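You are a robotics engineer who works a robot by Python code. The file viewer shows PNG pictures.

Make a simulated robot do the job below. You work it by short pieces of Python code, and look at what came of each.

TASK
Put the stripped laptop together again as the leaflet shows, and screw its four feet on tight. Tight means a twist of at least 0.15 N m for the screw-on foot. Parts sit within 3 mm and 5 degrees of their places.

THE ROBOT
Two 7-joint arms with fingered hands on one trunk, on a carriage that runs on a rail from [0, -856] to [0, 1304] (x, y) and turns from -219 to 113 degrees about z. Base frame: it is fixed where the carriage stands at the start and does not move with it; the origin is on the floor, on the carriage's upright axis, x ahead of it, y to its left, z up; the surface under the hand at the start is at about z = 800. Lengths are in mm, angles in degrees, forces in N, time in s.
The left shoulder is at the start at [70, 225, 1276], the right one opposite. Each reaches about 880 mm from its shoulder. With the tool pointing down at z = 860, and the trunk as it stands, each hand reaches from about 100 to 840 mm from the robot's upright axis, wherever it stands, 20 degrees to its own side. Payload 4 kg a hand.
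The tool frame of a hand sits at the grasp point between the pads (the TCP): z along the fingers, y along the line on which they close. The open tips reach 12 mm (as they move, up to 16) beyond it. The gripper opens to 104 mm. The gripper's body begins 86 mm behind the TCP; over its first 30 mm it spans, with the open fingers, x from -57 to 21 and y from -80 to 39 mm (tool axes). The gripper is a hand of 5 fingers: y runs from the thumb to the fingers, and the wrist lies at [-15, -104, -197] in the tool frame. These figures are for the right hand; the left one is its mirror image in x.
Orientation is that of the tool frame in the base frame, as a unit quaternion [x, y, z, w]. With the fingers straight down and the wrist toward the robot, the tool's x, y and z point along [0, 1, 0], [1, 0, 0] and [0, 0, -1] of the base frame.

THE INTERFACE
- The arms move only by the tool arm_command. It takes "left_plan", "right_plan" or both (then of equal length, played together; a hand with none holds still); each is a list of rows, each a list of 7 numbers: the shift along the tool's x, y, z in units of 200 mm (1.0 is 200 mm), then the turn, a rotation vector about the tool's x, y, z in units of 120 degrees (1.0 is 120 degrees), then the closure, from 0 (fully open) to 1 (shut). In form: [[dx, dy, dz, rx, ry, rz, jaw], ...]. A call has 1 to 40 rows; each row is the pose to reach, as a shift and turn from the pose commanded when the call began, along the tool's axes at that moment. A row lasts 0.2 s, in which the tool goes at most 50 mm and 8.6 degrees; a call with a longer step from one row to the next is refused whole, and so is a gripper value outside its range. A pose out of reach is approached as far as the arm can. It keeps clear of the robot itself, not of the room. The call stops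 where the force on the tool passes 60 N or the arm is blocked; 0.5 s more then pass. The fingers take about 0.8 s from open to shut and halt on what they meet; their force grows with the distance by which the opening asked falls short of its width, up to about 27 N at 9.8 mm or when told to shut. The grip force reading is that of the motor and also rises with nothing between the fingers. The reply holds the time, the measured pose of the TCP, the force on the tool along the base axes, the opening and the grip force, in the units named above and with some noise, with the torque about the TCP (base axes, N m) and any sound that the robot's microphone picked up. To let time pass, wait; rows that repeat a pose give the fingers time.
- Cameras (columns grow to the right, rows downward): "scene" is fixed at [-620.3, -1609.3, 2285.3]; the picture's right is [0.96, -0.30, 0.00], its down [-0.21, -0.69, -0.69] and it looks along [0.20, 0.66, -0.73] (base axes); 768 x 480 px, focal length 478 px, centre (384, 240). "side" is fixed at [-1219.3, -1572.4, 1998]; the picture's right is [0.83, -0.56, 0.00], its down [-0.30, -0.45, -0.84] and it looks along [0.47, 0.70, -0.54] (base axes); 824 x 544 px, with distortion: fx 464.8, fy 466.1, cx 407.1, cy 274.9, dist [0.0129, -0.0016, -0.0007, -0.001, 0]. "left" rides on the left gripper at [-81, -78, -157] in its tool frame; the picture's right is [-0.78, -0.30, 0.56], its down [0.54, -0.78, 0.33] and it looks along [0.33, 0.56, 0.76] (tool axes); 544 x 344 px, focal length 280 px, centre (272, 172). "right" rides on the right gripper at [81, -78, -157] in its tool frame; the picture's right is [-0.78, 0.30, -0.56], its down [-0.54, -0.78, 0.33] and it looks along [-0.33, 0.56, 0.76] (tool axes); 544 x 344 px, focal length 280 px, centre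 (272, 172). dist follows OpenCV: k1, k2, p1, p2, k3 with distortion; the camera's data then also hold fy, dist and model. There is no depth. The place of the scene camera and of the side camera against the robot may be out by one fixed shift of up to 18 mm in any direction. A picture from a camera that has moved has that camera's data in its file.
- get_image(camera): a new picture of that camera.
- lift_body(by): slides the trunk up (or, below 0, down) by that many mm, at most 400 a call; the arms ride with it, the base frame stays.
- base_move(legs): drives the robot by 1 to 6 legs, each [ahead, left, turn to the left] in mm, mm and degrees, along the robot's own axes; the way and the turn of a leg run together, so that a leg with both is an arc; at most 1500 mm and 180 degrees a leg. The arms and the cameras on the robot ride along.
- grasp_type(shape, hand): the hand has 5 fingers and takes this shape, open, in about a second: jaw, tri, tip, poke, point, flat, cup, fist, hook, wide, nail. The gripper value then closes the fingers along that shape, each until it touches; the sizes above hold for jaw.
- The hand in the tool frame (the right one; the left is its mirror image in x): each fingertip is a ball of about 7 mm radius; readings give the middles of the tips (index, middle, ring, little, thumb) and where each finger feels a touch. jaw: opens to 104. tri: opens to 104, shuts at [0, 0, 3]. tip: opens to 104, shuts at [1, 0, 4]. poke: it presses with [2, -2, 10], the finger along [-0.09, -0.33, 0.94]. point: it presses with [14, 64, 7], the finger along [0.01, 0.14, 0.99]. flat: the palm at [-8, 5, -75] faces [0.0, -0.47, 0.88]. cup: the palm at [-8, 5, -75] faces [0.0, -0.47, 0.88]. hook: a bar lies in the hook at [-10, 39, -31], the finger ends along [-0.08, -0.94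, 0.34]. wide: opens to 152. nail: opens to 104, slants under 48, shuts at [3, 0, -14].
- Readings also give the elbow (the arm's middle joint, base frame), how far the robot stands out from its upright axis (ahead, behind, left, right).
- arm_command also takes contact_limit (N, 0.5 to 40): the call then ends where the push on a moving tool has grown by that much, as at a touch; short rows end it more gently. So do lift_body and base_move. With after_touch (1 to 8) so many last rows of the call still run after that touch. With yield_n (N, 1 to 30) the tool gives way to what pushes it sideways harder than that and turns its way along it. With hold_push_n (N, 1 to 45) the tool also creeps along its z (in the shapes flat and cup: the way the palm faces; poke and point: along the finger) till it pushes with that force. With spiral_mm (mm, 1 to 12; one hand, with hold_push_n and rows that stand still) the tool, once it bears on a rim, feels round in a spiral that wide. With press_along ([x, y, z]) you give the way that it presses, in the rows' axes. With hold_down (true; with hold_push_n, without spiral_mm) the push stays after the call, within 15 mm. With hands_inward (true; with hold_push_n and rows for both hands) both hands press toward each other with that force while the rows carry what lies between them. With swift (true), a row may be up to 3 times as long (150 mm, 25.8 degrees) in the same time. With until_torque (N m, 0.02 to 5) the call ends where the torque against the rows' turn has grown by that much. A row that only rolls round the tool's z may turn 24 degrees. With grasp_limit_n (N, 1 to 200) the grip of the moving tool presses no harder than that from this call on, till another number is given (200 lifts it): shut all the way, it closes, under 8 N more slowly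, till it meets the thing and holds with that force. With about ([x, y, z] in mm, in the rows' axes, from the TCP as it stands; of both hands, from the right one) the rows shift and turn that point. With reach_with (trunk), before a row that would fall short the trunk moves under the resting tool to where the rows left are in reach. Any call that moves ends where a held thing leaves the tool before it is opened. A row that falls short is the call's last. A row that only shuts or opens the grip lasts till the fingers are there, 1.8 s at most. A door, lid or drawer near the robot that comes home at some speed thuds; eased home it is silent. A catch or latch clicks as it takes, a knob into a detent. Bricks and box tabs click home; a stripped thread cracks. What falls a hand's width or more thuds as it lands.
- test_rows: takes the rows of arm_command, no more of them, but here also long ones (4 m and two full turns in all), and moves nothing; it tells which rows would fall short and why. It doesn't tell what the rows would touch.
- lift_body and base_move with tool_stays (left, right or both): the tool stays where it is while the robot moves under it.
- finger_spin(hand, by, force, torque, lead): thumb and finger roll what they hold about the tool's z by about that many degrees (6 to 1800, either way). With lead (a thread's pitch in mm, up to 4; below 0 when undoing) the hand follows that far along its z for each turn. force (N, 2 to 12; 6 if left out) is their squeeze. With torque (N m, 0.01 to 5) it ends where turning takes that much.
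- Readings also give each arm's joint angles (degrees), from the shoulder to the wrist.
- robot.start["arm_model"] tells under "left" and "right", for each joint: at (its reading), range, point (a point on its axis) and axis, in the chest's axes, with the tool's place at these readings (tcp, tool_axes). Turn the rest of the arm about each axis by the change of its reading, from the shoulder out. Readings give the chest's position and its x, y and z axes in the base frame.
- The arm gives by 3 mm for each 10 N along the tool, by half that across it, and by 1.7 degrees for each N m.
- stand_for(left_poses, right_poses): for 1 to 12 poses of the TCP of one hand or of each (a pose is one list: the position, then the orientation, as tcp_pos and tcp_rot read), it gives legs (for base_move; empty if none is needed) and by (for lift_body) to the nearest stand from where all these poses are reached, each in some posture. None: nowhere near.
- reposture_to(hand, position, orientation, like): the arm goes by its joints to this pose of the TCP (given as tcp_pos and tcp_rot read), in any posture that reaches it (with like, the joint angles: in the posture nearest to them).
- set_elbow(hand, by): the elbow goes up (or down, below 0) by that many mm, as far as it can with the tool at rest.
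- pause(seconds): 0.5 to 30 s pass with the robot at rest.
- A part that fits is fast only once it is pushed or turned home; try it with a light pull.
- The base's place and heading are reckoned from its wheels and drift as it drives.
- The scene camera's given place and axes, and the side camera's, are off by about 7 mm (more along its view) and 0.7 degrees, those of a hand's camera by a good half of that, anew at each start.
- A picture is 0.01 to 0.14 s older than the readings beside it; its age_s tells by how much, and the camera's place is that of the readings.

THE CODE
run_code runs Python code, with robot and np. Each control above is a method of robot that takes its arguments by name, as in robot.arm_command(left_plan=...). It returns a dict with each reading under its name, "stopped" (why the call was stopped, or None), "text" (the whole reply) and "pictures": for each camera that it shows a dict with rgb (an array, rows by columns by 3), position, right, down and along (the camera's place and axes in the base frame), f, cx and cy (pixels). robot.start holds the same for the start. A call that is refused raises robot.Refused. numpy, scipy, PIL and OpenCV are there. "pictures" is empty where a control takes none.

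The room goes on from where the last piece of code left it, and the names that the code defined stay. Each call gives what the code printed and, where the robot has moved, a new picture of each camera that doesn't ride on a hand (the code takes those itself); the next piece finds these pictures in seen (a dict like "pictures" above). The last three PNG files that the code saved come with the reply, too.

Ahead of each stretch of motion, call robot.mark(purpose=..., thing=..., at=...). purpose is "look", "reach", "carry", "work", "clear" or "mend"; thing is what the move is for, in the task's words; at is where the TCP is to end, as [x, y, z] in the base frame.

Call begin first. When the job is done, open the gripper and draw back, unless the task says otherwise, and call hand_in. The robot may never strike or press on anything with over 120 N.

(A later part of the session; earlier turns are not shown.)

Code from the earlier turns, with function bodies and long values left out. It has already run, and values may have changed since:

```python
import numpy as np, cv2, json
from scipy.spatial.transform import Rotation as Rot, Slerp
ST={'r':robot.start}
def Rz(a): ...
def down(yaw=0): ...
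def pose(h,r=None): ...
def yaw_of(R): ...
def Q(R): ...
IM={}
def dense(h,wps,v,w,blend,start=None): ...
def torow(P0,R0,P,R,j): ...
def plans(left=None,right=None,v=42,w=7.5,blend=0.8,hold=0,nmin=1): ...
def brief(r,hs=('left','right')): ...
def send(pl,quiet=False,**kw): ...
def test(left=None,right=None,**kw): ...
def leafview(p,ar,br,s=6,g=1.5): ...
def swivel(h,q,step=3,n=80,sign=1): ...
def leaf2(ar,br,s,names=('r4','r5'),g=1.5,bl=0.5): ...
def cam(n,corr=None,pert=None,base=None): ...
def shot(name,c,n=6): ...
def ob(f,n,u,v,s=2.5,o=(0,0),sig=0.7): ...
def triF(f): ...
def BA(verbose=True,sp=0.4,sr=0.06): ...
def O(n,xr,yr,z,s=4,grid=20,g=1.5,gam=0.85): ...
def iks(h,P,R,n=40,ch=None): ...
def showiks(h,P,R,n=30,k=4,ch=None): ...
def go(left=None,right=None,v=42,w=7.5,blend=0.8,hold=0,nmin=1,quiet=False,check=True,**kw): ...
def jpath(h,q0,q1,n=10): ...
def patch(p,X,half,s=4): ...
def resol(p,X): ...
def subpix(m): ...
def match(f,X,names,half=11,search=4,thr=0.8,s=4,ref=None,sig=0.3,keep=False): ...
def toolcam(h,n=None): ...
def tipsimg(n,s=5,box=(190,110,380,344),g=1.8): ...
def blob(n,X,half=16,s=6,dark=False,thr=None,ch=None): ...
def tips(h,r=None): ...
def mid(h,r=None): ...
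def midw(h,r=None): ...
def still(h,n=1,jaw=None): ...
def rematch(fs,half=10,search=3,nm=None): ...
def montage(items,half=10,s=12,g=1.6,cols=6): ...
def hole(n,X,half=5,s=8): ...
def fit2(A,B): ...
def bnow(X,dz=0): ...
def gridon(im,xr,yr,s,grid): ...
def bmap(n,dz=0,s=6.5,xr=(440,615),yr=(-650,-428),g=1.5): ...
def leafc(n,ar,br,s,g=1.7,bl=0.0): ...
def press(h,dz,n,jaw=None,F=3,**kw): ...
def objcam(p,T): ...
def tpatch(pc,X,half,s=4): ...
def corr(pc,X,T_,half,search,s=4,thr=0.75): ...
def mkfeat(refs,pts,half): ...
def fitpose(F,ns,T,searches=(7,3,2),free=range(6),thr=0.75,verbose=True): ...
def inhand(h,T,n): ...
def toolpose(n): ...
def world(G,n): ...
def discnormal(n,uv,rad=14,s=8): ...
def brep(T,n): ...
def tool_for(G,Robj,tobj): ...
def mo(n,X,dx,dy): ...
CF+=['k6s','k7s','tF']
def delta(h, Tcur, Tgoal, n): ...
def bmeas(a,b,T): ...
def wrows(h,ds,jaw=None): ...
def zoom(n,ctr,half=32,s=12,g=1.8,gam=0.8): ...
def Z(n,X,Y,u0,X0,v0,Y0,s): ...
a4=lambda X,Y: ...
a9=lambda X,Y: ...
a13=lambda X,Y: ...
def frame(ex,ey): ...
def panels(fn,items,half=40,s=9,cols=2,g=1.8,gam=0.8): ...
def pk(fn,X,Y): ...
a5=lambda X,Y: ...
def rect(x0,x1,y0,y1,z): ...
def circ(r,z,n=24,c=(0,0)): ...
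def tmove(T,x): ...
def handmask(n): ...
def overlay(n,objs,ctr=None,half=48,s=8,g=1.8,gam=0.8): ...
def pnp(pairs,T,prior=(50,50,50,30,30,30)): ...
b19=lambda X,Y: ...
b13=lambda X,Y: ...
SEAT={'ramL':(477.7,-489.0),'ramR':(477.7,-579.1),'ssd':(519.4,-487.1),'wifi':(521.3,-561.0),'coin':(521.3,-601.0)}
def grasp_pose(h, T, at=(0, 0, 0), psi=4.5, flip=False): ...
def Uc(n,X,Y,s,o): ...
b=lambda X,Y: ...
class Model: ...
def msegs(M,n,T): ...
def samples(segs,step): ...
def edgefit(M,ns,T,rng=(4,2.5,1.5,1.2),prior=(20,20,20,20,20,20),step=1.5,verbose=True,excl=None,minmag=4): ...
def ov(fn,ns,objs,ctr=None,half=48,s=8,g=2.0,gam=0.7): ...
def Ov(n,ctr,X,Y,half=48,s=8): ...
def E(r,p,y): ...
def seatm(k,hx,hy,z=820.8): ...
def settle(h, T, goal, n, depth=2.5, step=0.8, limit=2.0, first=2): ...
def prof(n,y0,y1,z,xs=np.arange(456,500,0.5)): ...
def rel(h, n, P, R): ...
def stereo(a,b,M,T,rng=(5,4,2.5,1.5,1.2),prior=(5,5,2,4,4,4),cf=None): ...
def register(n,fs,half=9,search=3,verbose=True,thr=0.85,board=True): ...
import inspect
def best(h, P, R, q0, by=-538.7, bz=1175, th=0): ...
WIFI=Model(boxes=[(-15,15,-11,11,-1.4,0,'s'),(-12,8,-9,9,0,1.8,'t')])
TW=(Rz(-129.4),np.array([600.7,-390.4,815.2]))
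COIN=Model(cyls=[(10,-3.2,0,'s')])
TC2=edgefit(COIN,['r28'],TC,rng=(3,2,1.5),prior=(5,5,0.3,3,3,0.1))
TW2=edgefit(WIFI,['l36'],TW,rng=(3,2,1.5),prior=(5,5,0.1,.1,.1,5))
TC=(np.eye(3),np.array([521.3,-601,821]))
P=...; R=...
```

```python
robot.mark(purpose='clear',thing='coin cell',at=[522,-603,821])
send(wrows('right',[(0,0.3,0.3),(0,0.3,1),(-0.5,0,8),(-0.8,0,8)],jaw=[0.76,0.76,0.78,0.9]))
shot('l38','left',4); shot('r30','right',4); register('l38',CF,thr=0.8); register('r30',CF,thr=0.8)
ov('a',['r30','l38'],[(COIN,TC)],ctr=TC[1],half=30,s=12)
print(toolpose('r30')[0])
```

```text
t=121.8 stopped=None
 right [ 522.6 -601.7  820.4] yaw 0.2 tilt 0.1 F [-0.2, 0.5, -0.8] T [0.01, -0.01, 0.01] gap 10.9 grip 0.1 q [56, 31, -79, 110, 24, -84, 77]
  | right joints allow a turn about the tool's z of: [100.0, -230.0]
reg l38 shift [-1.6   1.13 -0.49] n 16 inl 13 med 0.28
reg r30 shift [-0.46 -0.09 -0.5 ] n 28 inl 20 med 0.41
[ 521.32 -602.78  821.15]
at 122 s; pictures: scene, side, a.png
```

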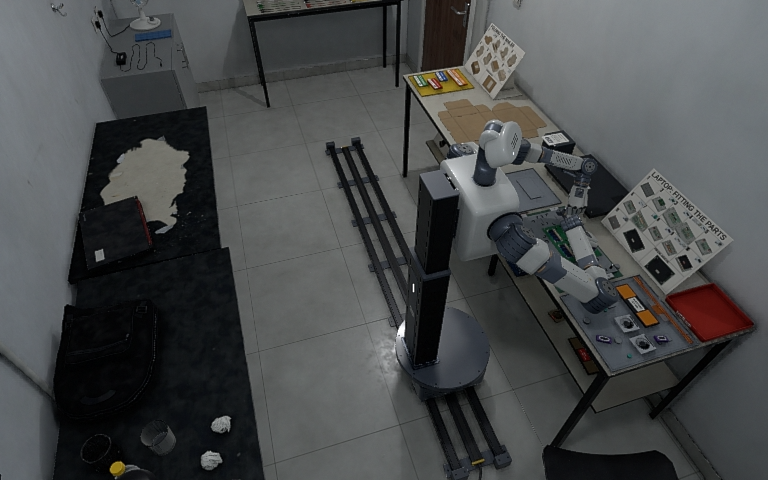

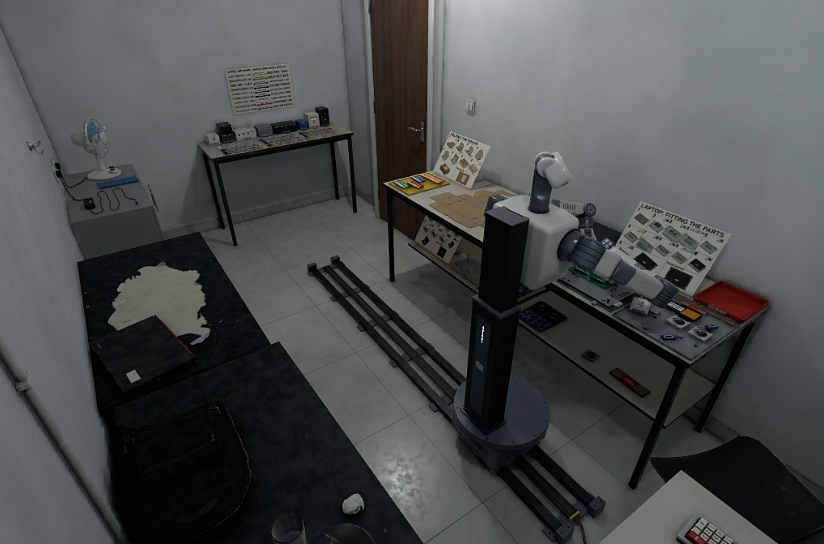

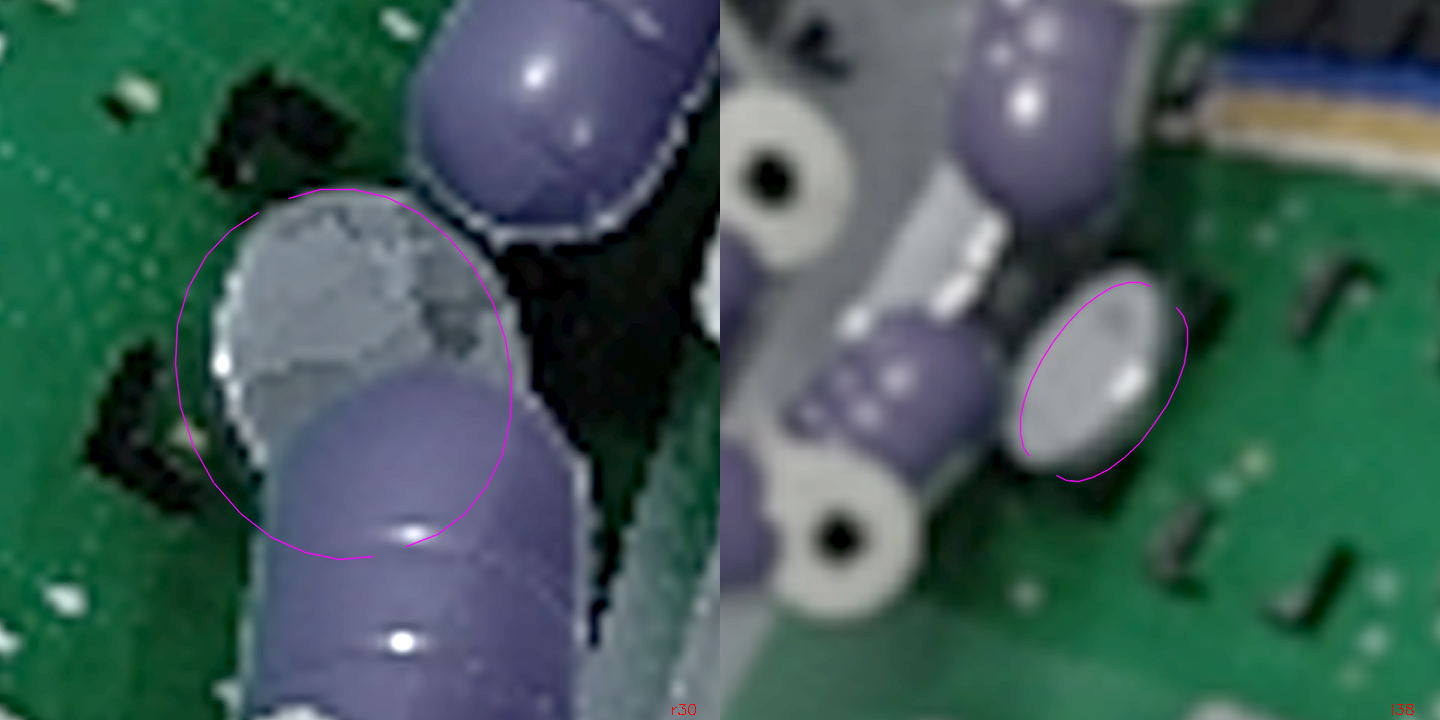

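```python
robot.mark(purpose='work',thing='coin cell',at=[522,-603,812])
send(wrows('right',[(0,-0.6,-z) for z in (2,4,5.5,6.7,7.9,9,10,11,12)],jaw=1.0),contact_limit=7)
shot('l39','left',4); shot('r31','right',4); register('l39',CF,thr=0.8); register('r31',CF,thr=0.8)
ov('a',['r31','l39'],[(COIN,TC)],ctr=TC[1],half=30,s=12)
print(toolpose('r31')[0])
```

```text
t=124.6 stopped=stopped in row 9 (right hand): the force on the tool changed by as much as was asked; the commanded pose now lies on the row's line, as far along as the tool got
 right [ 522.1 -603.2  813.7] yaw -0.0 tilt 0.3 F [0.1, 0.4, 1.5] T [0.03, -0.02, 0.02] gap 0.1 grip 5.3 q [55, 31, -79, 110, 23, -82, 77]
  | right joints allow a turn about the tool's z of: [100.0, -230.0]
  | heard: snap
  | stopped in row 9 (right hand): the force on the tool changed by as much as was asked; the commanded pose now lies on the row's line, as far along as the tool got
reg l39 shift [-1.47  1.29 -0.46] n 18 inl 14 med 0.30
reg r31 shift [-0.92  0.38 -0.54] n 27 inl 18 med 0.42
[ 522.23 -603.88  813.47]
at 125 s; pictures: scene, side, a.png
```

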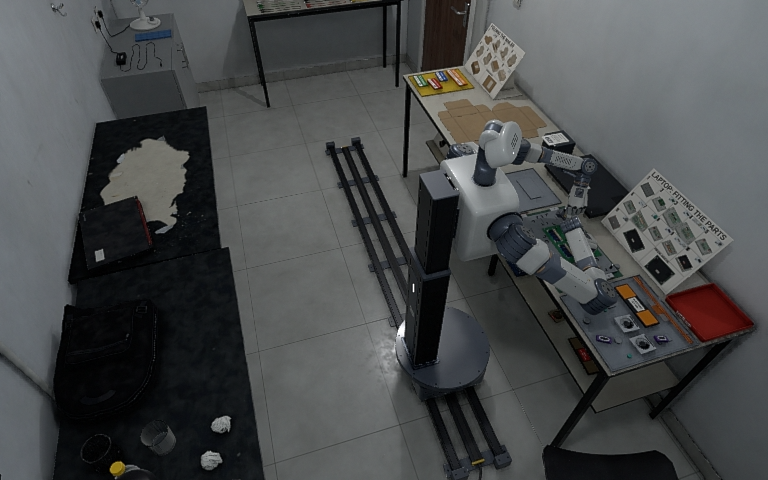

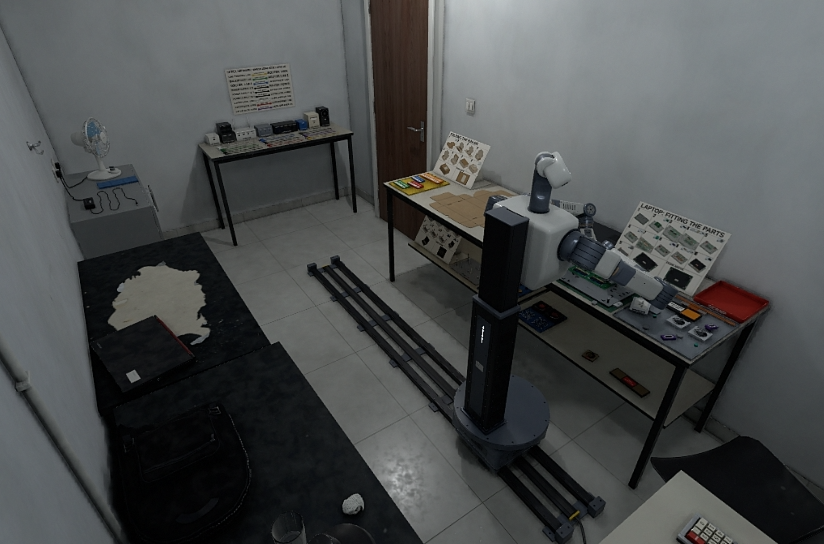

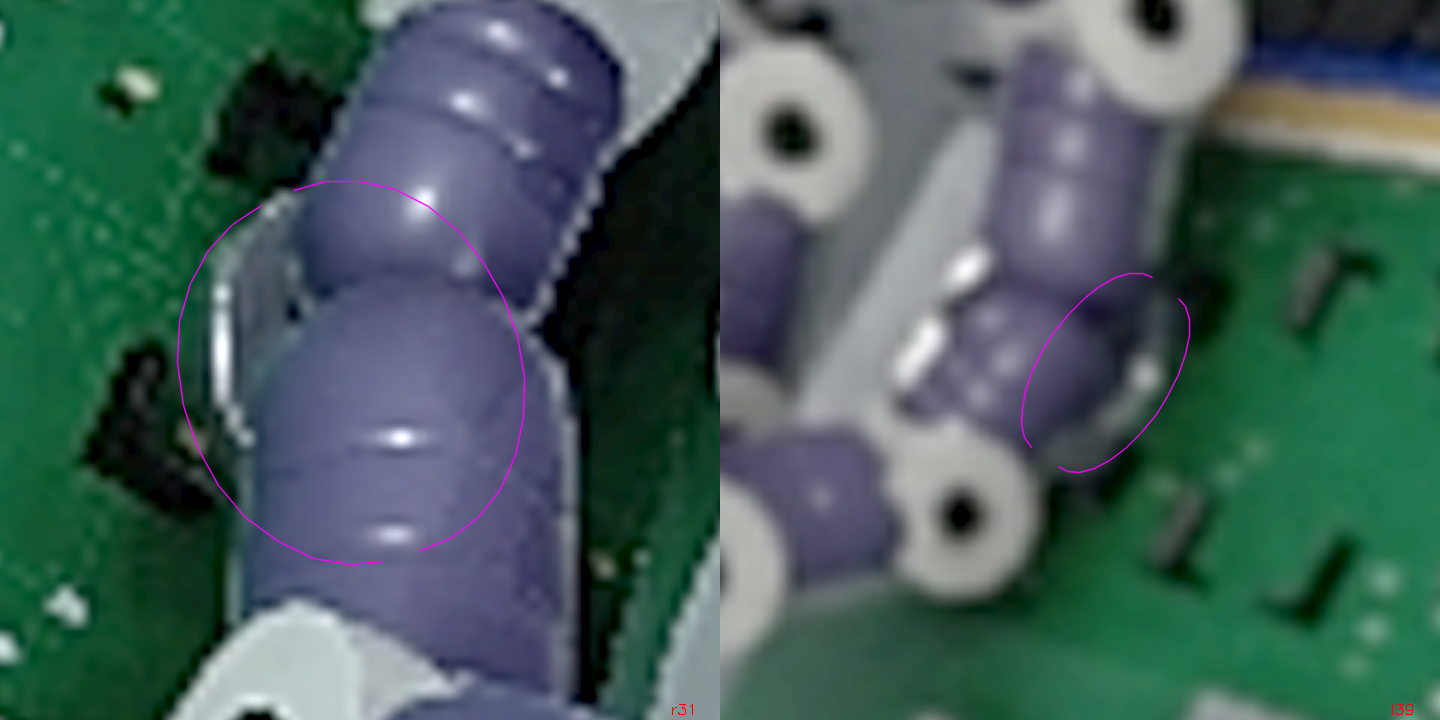

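```python
robot.mark(purpose='work',thing='main board',at=[532,-541,810])
R=down(0)
go(right=[([522.5,-600,828],R,0.99),([532,-545,828],R,0.99),([532.5,-541,816],R,0.99)],v=30,quiet=True)
send(wrows('right',[(0,0,-z) for z in (2.5,4.5,6,7.5,9,10.5,12,13.5)]),contact_limit=16)
```

```text
t=127.7 stopped=None
 right [ 532.7 -541.3  808.9] yaw -0.1 tilt 0.6 F [-0.6, -3.7, 15.3] T [0.05, -0.31, -0.06] gap 0.1 grip 4.6 q [56, 21, -80, 102, 21, -85, 78]
  | right_touch: [[1.6, 18.7, -11.4], -, -, -, -]
  | right joints allow a turn about the tool's z of: [110.0, -220.0]
at 128 s; pictures: scene, side
```

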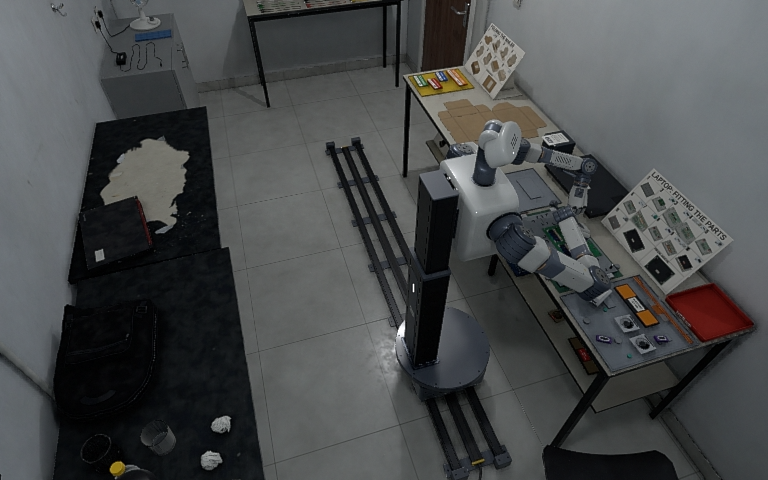

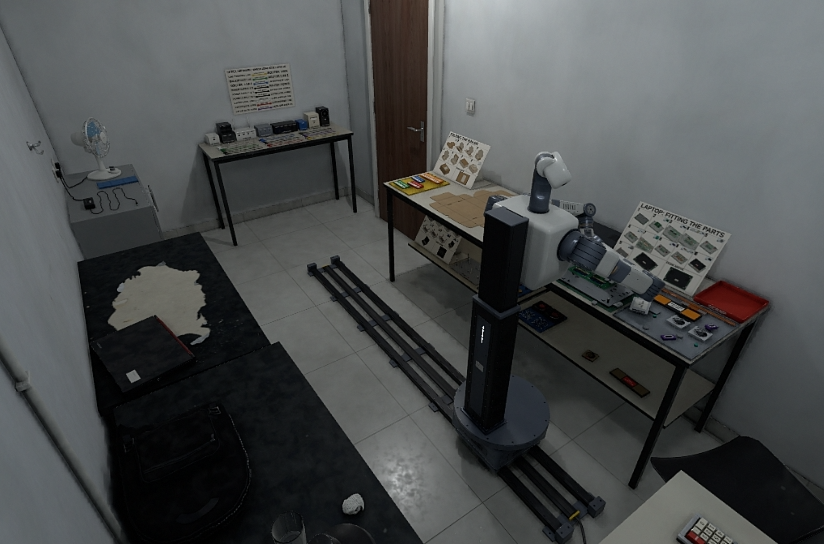

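```python
def cpose(h):
    # commanded pose, allowing for the arm's give under load
    P,R=pose(h); F=np.array(ST['r'][h+'_wrist_force'],float)
    if np.linalg.norm(F)>2.5:
        a=R[:,2]; P=P-0.4*a*(a@F)-0.18*(F-a*(a@F))
    return P,R
_dense0=dense
def dense(h,wps,v,w,blend,start=None): return _dense0(h,wps,v,w,blend,cpose(h) if start is None else start)
robot.mark(purpose='clear',thing='main board',at=[560,-735,890])
go(right=[([533,-545,835],down(2),0.95),([555,-690,885],down(60),0.6),([560,-735,890],down(90),0.3)],quiet=True)
shot('l40','left',4); register('l40',CF,thr=0.8)
TW2=edgefit(WIFI,['l40'],TW,rng=(3,2,1.5),prior=(5,5,0.1,.1,.1,5))
Pw,Rw=grasp_pose('left',TW2,(0,0,-1.4)); print(Pw,toolpose('l40')[0],yaw_of(toolpose('l40')[1]))
d=Pw-toolpose('l40')[0]; print(d)
robot.mark(purpose='reach',thing='wifi card',at=Pw.tolist())
send(wrows('left',[(d[0],d[1],d[2]+4),(d[0],d[1],d[2]+2.5),(d[0],d[1],d[2]+1.2),(d[0],d[1],d[2]),(d[0],d[1],d[2]-1.2),(d[0],d[1],d[2]-2.4)],jaw=0.63),contact_limit=2)
shot('l41','left',4); register('l41',CF,thr=0.8); print(toolpose('l41')[0],ST['r']['left_fingertips'])
ov('a',['l41'],[(WIFI,TW2)],ctr=TW[1],half=40,s=10)
```

```text
reg l40 shift [-1.44  1.37 -0.39] n 23 inl 18 med 0.31
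edgefit [('l40', 90)] med 0.29 t [ 600.89 -390.49  815.2 ] rpy [  -0.      0.   -129.33]
[ 602.2  -392.62  807.  ] [ 601.61 -391.75  816.03] -124.99031248501232
[ 0.59 -0.88 -9.03]
t=132.8 stopped=stopped in row 5 (left hand): the force on the tool changed by as much as was asked; the commanded pose now lies on the row's line, as far along as the tool got
 left [ 601.6 -394.5  807.2] yaw -124.9 tilt 0.6 F [-0.6, 0.0, 1.0] T [-0.03, 0.02, -0.01] gap 37.6 grip 0.1 q [72, 19, -86, 41, 117, -87, -108]
  | left_touch: [[-4.5, 23.5, -6.2], -, -, -, -]
  | left joints allow a turn about the tool's z of: [20.0, -270.0]
  | stopped in row 5 (left hand): the force on the tool changed by as much as was asked; the commanded pose now lies on the row's line, as far along as the tool got
reg l41 shift [-0.76  0.29  0.74] n 23 inl 16 med 0.39
[ 602.06 -393.43  808.44] [[-1.3, 26.1, -13.7], [7.8, -3.4, -47.3], [24.4, -7.5, -56.0], [35.9, -8.0, -62.0], [-0.8, -27.5, -16.1]]
at 133 s; pictures: scene, side, a.png
```

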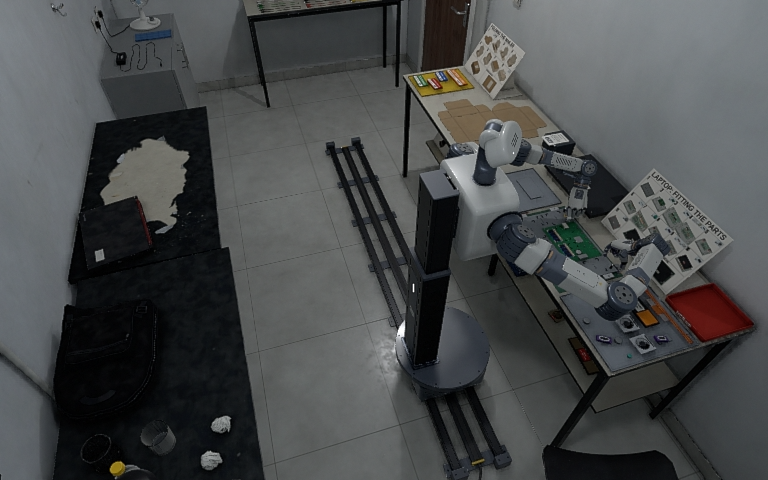

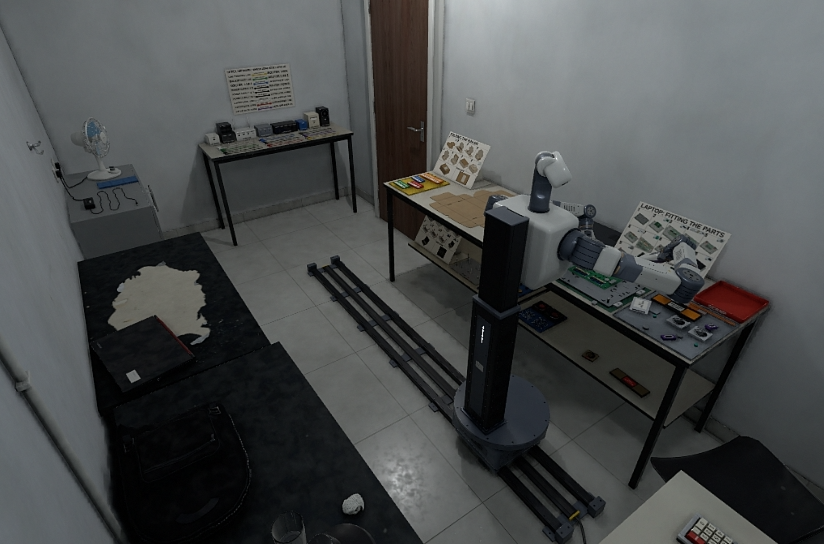

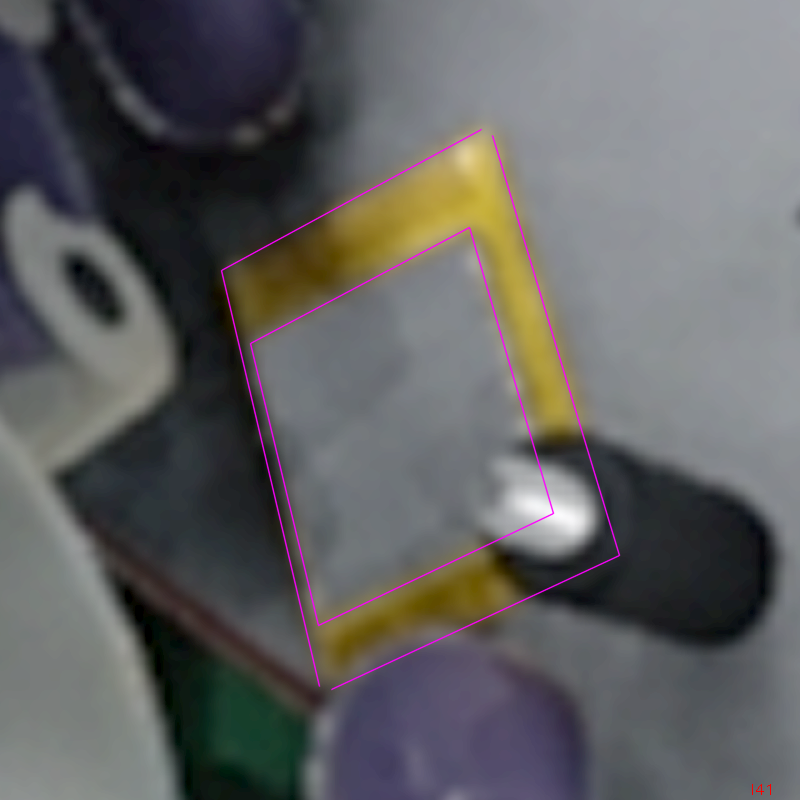

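```python
robot.mark(purpose='reach',thing='wifi card',at=[602,-393,807])
row=lambda j:[0,-0.5/200,0.5/200,-2/120,0,0,j]
send({'left_plan':[row(0.63),row(0.63),row(1.0),row(1.0),row(1.0),row(1.0)]},hold_push_n=3,grasp_limit_n=5)
shot('l42','left',4); register('l42',CF,thr=0.8); print(toolpose('l42')[0],ST['r']['left_fingertips'])
TW3=edgefit(WIFI,['l42'],TW2,rng=(3,2,1.5),prior=(5,5,0.3,3,3,5))
ov('a',['l42'],[(WIFI,TW3)],ctr=TW[1],half=40,s=10)
```

```text
t=134.7 stopped=None
 left [ 605.  -392.   806.7] yaw -124.8 tilt 2.1 F [1.4, 0.5, 3.1] T [0.02, 0.0, 0.02] gap 25.2 grip 4.8 q [72, 18, -85, 38, 118, -89, -110]
  | left_mean force: [0.72, 0.64, 3.33]
  | left_touch: [[0.6, 15.0, -8.1], -, -, -, [0.4, -16.4, -8.7]]
  | right_mean force: [0.08, -0.06, 0.11]
  | left joints allow a turn about the tool's z of: [20.0, -80.0]
reg l42 shift [-0.62  1.11  0.53] n 21 inl 14 med 0.43
[ 602.82 -391.92  808.35] [[-2.5, 19.0, -12.3], [7.9, -4.1, -53.5], [24.3, -6.8, -61.3], [36.5, -8.0, -66.8], [-2.2, -20.2, -15.2]]
edgefit [('l42', 64)] med 0.31 t [ 601.2  -390.    815.18] rpy [  -0.17   -0.15 -128.85]
at 135 s; pictures: scene, side, a.png
```

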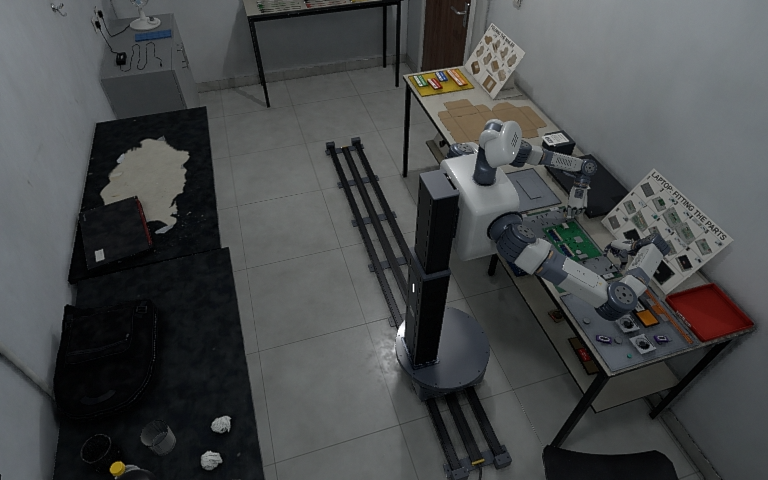

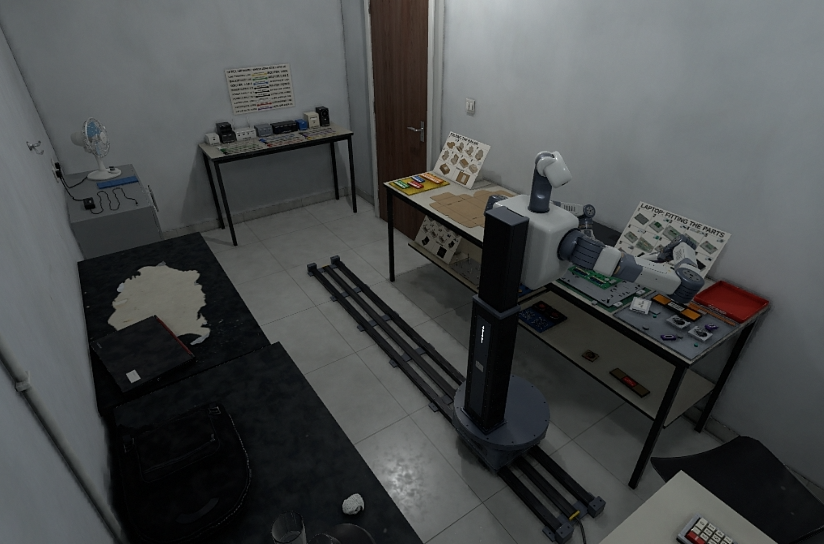

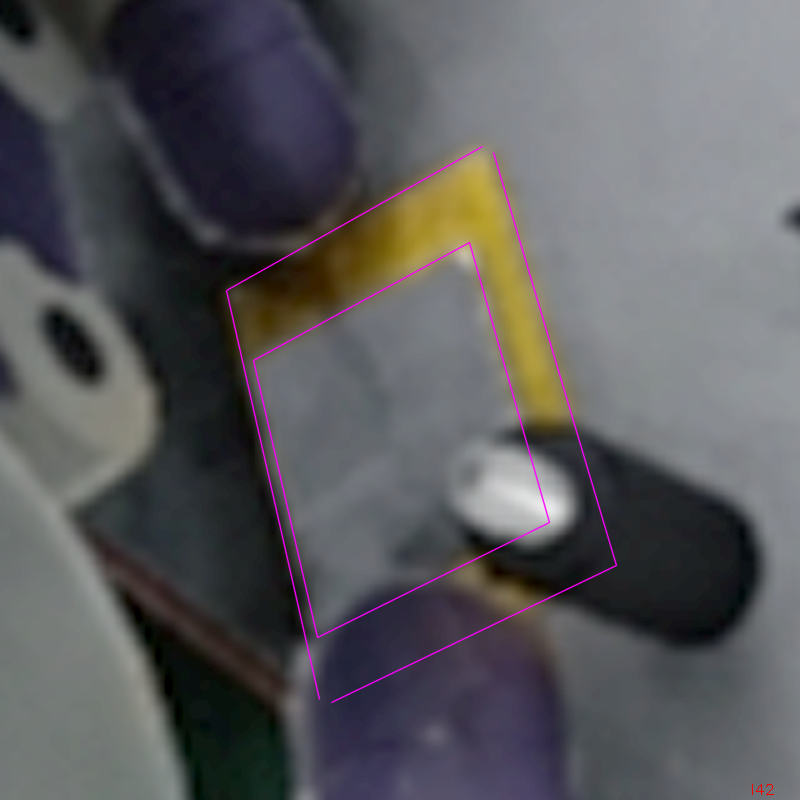

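```python
GW=inhand('left',TW3,'l42'); print(GW[1],Rot.from_matrix(GW[0]).as_euler('xyz',degrees=True))
Pg,Rg=tool_for(GW,Rz(0.15),np.r_[SEAT['wifi'],819.3+9]); print(Pg,yaw_of(Rg))
P0,R0=pose('left')
L=[(P0+[0.5,-1,10],R0,1.0,9),(P0+[0,-4,36],R0,1.0,16),([560,-470,862],Rz(60)@R0,1.0),(Pg+[0,3,22],Rg,1.0),(Pg,Rg,1.0,12)]
robot.mark(purpose='carry',thing='wifi card',at=Pg.tolist())
go(left=L,hold=1)
def Tw(): return world(GW,'l43')
shot('l43','left',5); shot('r32','right',5); register('r32',CF); register('l43',CF,thr=0.8)
print(Tw()[1]); T=edgefit(WIFI,['l43','r32'],Tw(),rng=(4,2.5,1.5,1.2),prior=(3,3,1.5,6,3,4))
ov('a',['l43','r32'],[(WIFI,T),seatm('wifi',15.7,11.7)],ctr=T[1],half=32,s=12)
```

```text
[-2.47 -0.41 -6.83] [-179.9    -1.87   93.88]
[ 521.76 -558.51  821.47] 4.038639546465861
t=140.0 stopped=None
 left [ 519.3 -559.5  822. ] yaw 4.1 tilt 1.8 F [0.2, 0.4, 0.7] T [0.01, -0.01, 0.01] gap 24.0 grip 5.0 q [66, 17, -93, 102, 27, -87, 94]
  | left_touch: [[1.9, 15.0, -8.6], -, -, -, [1.4, -15.7, -7.0]]
  | left joints allow a turn about the tool's z of: [70.0, -100.0]
reg r32 shift [ 0.01  0.41 -0.36] n 20 inl 19 med 0.15
reg l43 shift [-0.45 -0.13 -0.77] n 13 inl 12 med 0.30
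[ 519.13 -561.44  828.83]
edgefit [('l43', 72), ('r32', 102)] med 0.20 t [ 517.79 -562.34  829.04] rpy [9.14 0.36 0.78]
at 140 s; pictures: scene, side, a.png
```

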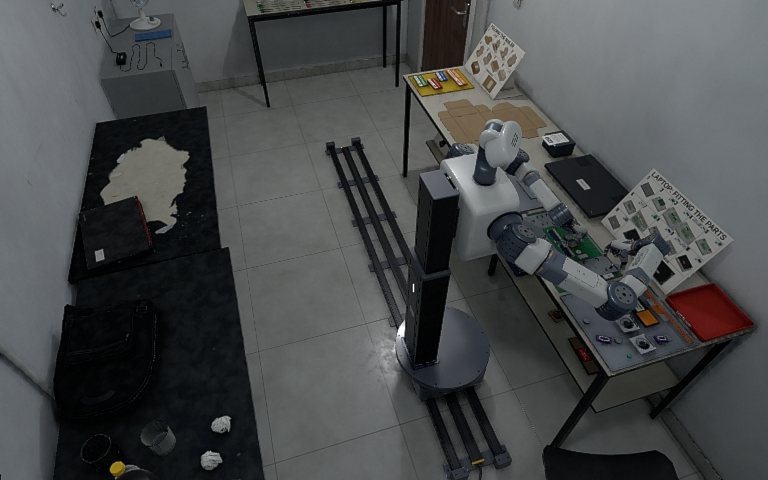

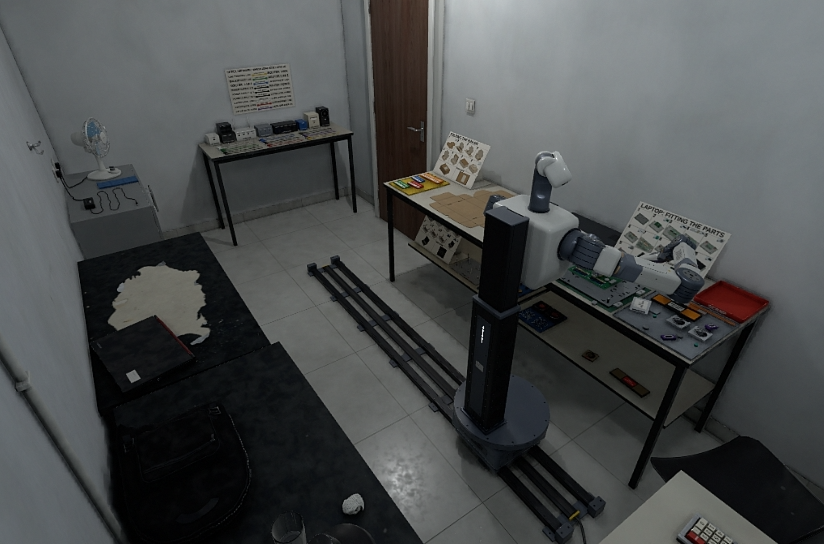

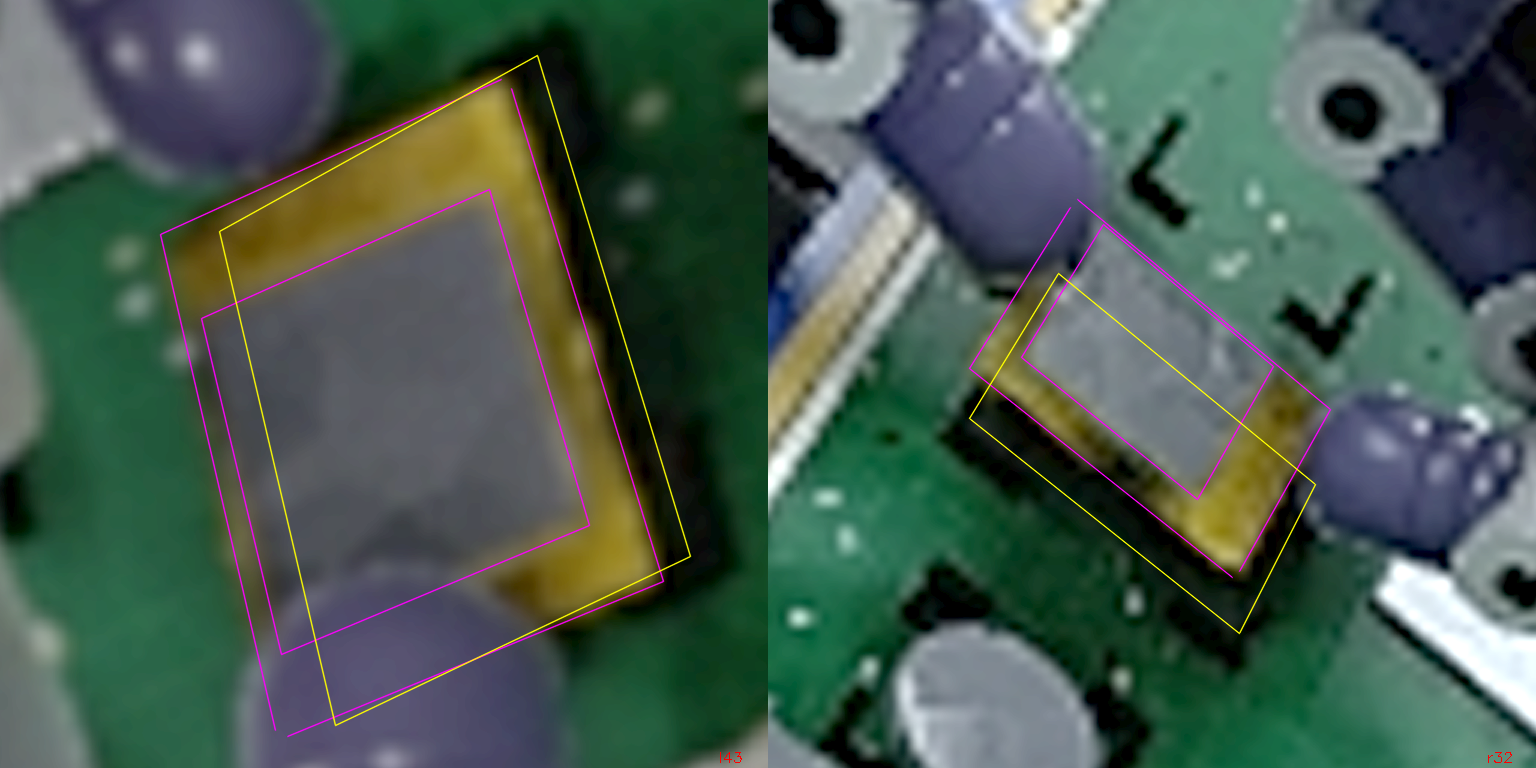

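```python
Pn,Rn=delta('left',T,(E(3,0.3,0.2),np.array([521.3,-561.0,824.0])),'l43')
P0,R0=pose('left'); 
send({'left_plan':[torow(P0,R0,Pn+[0,0,2.5],Rn,1.0),torow(P0,R0,Pn,Rn,1.0),torow(P0,R0,Pn,Rn,1.0)]},contact_limit=2)
GW=inhand('left',T,'l43')
shot('l44','left',5); shot('r33','right',5); register('r33',CF); register('l44',CF,thr=0.8)
print(world(GW,'l44')[1]); T=edgefit(WIFI,['l44','r33'],world(GW,'l44'),rng=(2.5,1.5,1.2),prior=(3,3,1,3,2,2))
ov('a',['l44','r33'],[(WIFI,T),seatm('wifi',15.7,11.7)],ctr=T[1],half=32,s=12)
```

```text
t=140.9 stopped=None
 left [ 523.  -559.8  815.5] yaw 3.3 tilt 6.5 F [-0.7, 0.0, 0.3] T [0.0, -0.04, 0.0] gap 24.0 grip 4.9 q [64, 20, -91, 104, 25, -80, 95]
  | left_touch: [[1.7, 14.5, -7.7], -, -, -, [1.5, -15.7, -8.2]]
  | left joints allow a turn about the tool's z of: [70.0, -100.0]
reg r33 shift [-0.92  0.29 -0.39] n 20 inl 20 med 0.15
reg l44 shift [-1.22 -2.35  0.55] n 13 inl 12 med 0.38
[ 521.   -562.44  824.82]
edgefit [('l44', 71), ('r33', 104)] med 0.18 t [ 521.42 -562.31  824.67] rpy [ 3.99  0.35 -0.05]
at 141 s; pictures: scene, side, a.png
```

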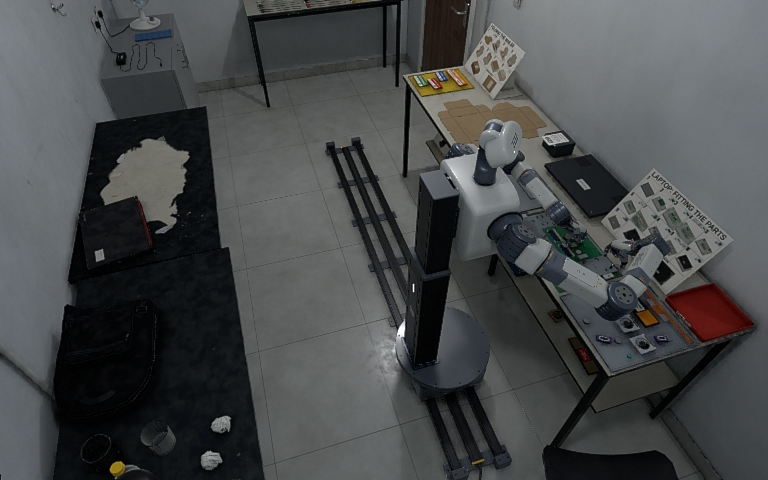

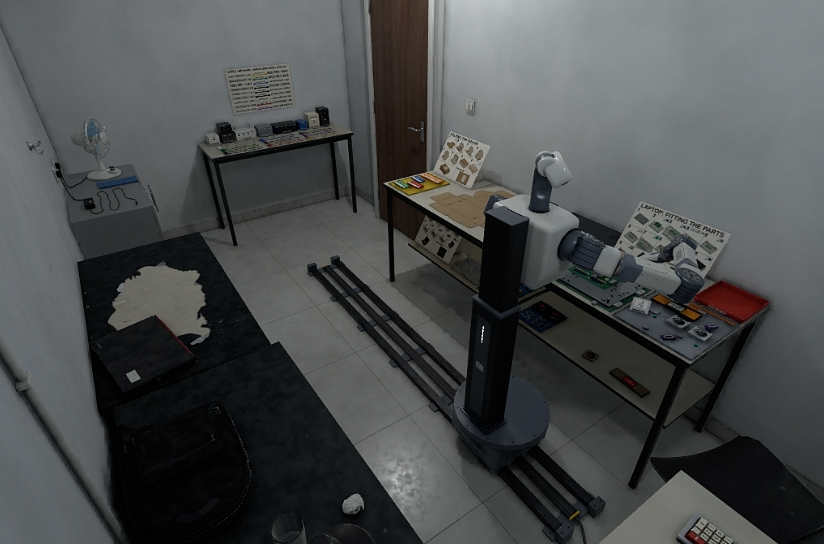

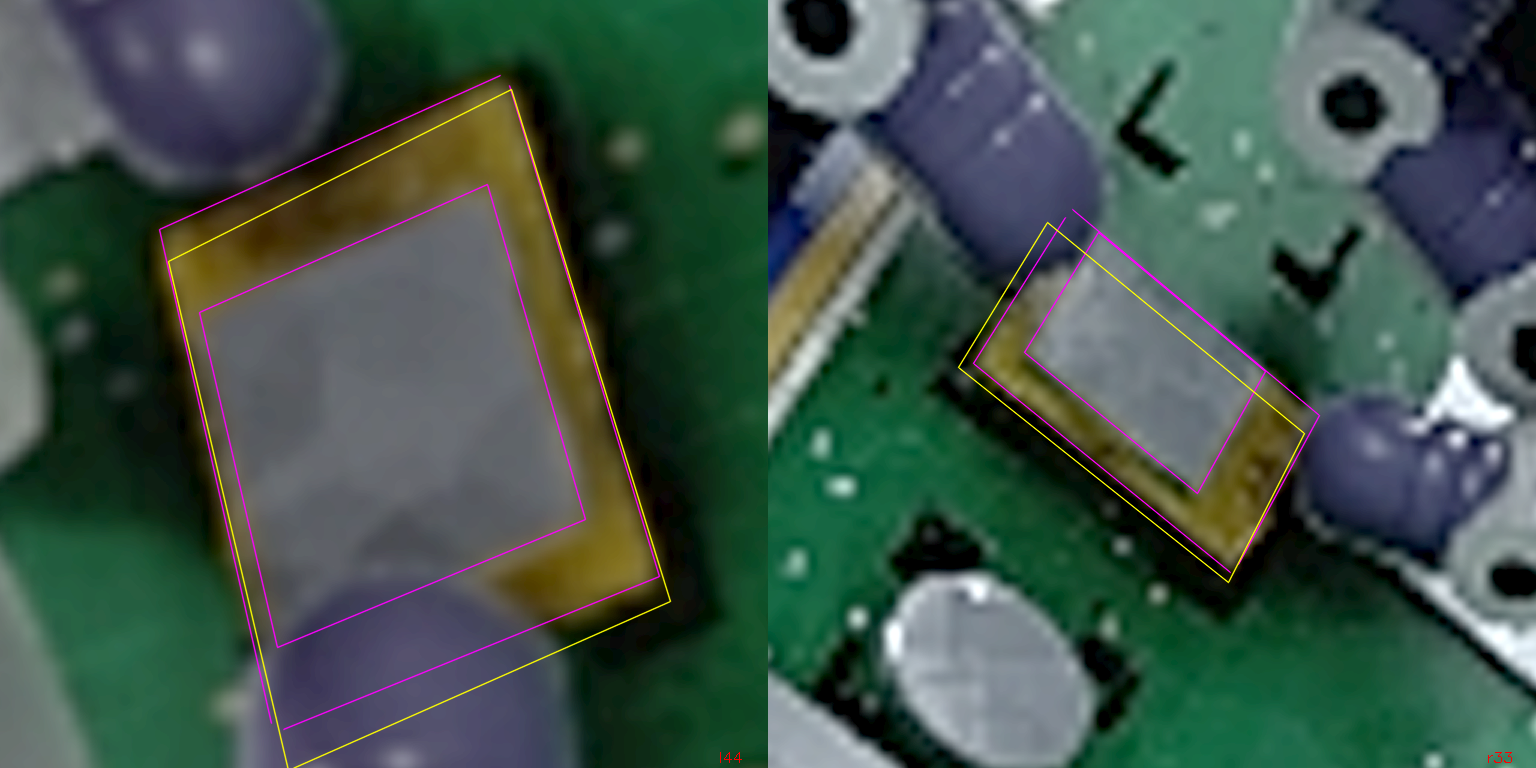

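```python
send(wrows('left',[(-0.1,1.3,-0.3),(-0.1,1.3,-1)]+[(-0.1,1.3,-z) for z in (2,3,4,5,6,7,8)]),contact_limit=3.5)
shot('l45','left',5); shot('r34','right',5); register('r34',CF); register('l45',CF,thr=0.8)
GW=inhand('left',T,'l44')
print(world(GW,'l45')[1]); T=edgefit(WIFI,['l45','r34'],world(GW,'l45'),rng=(2.5,1.5,1.2),prior=(3,3,1,3,2,2))
ov('a',['l45','r34'],[(WIFI,T),seatm('wifi',15.7,11.7)],ctr=T[1],half=32,s=12)
```

```text
t=143.0 stopped=stopped in row 8 (left hand): the force on the tool changed by as much as was asked; the commanded pose now lies on the row's line, as far along as the tool got
 left [ 522.8 -558.4  812.2] yaw 3.3 tilt 6.6 F [0.3, -0.6, 1.0] T [-0.03, 0.0, -0.02] gap 23.8 grip 5.3 q [64, 20, -92, 104, 25, -80, 95]
  | left_touch: [[1.9, 15.3, -8.2], -, -, -, [1.2, -15.8, -7.1]]
  | left joints allow a turn about the tool's z of: [70.0, -100.0]
  | stopped in row 8 (left hand): the force on the tool changed by as much as was asked; the commanded pose now lies on the row's line, as far along as the tool got
reg r34 shift [-0.21  1.04 -0.61] n 18 inl 18 med 0.11
reg l45 shift [-1.14 -3.2  -1.65] n 14 inl 10 med 0.47
[ 521.59 -561.    820.78]
edgefit [('l45', 70), ('r34', 105)] med 0.19 t [ 521.49 -561.01  821.28] rpy [3.24 0.9  0.34]
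at 143 s; pictures: scene, side, a.png
```

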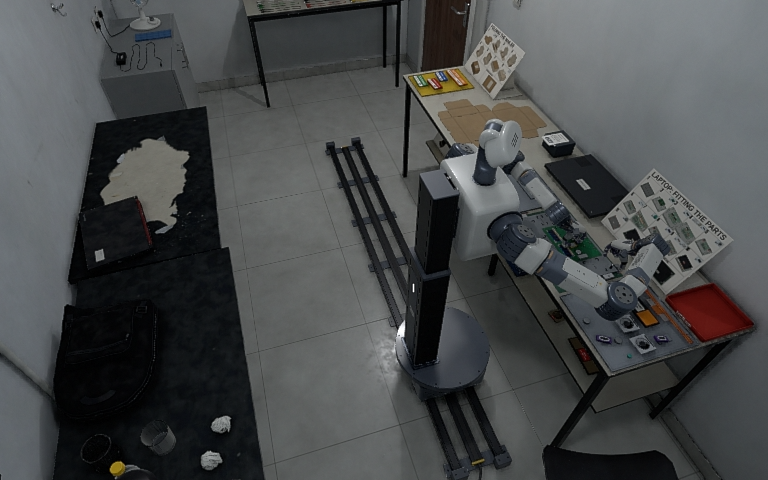

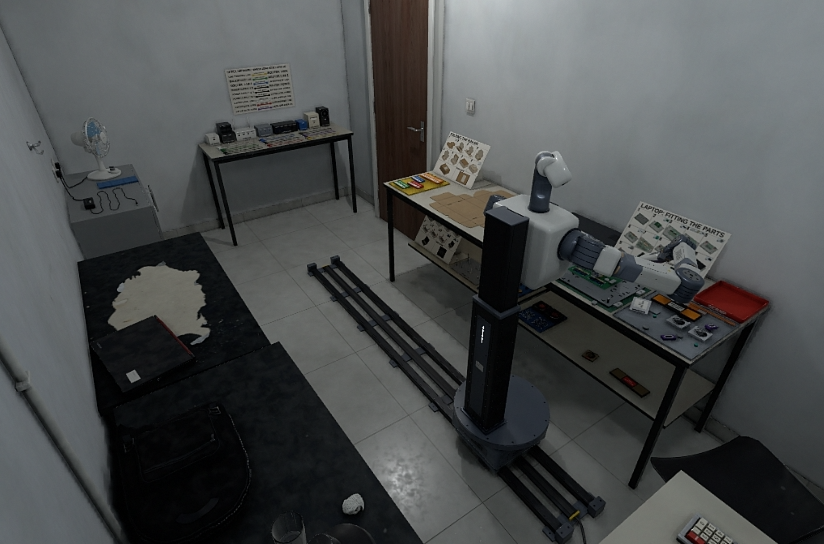

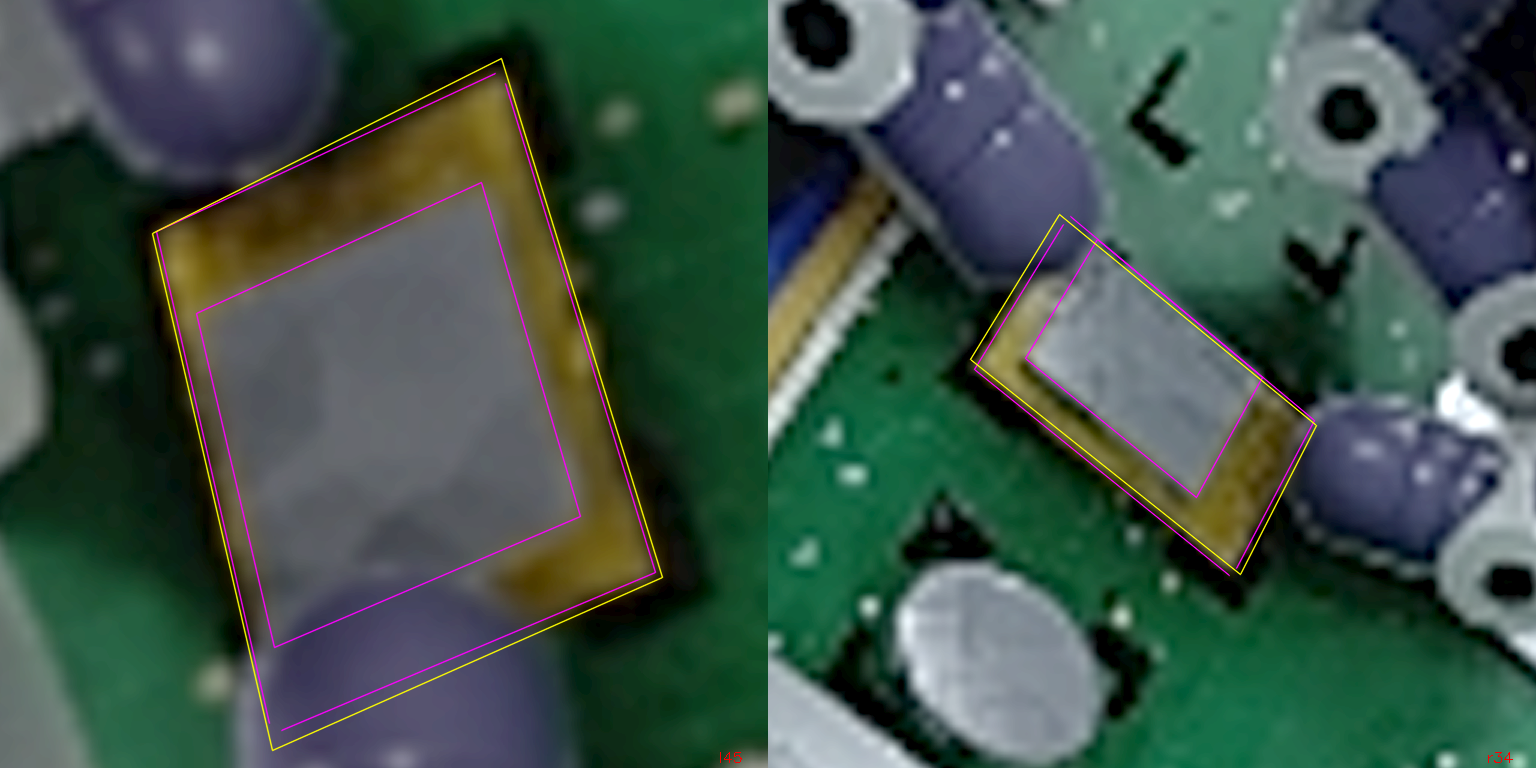

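```python
robot.mark(purpose='clear',thing='wifi card',at=[520,-558,821])
P0,R0=pose('left'); R1=down(3)
send({'left_plan':[torow(P0,R0,P0+[0,0,0.2],R0,0.68),torow(P0,R0,P0+[0,0,1],R0,0.68),torow(P0,R0,P0+[-1,0,8],R0,0.7),torow(P0,R0,P0+[-2.2,-0.3,9],R1,0.92)]},quiet=True)
shot('l46','left',5); shot('r35','right',5); register('r35',CF); register('l46',CF,thr=0.8)
T=edgefit(WIFI,['l46','r35'],(Rz(0.15),np.array([521.3,-561,819.8])),rng=(2.5,1.5,1.2),prior=(3,3,2,4,4,3))
ov('a',['l46','r35'],[(WIFI,T)],ctr=T[1],half=32,s=12); print(toolpose('l46')[0])
```

```text
reg r35 shift [-0.32  0.96 -0.35] n 18 inl 17 med 0.16
reg l46 shift [-0.29 -0.05  0.06] n 15 inl 10 med 0.54
edgefit [('l46', 75), ('r35', 105)] med 0.14 t [ 521.42 -561.24  821.25] rpy [-0.54  1.5   0.07]
[ 520.43 -557.58  822.59]
at 145 s; pictures: scene, side, a.png
```

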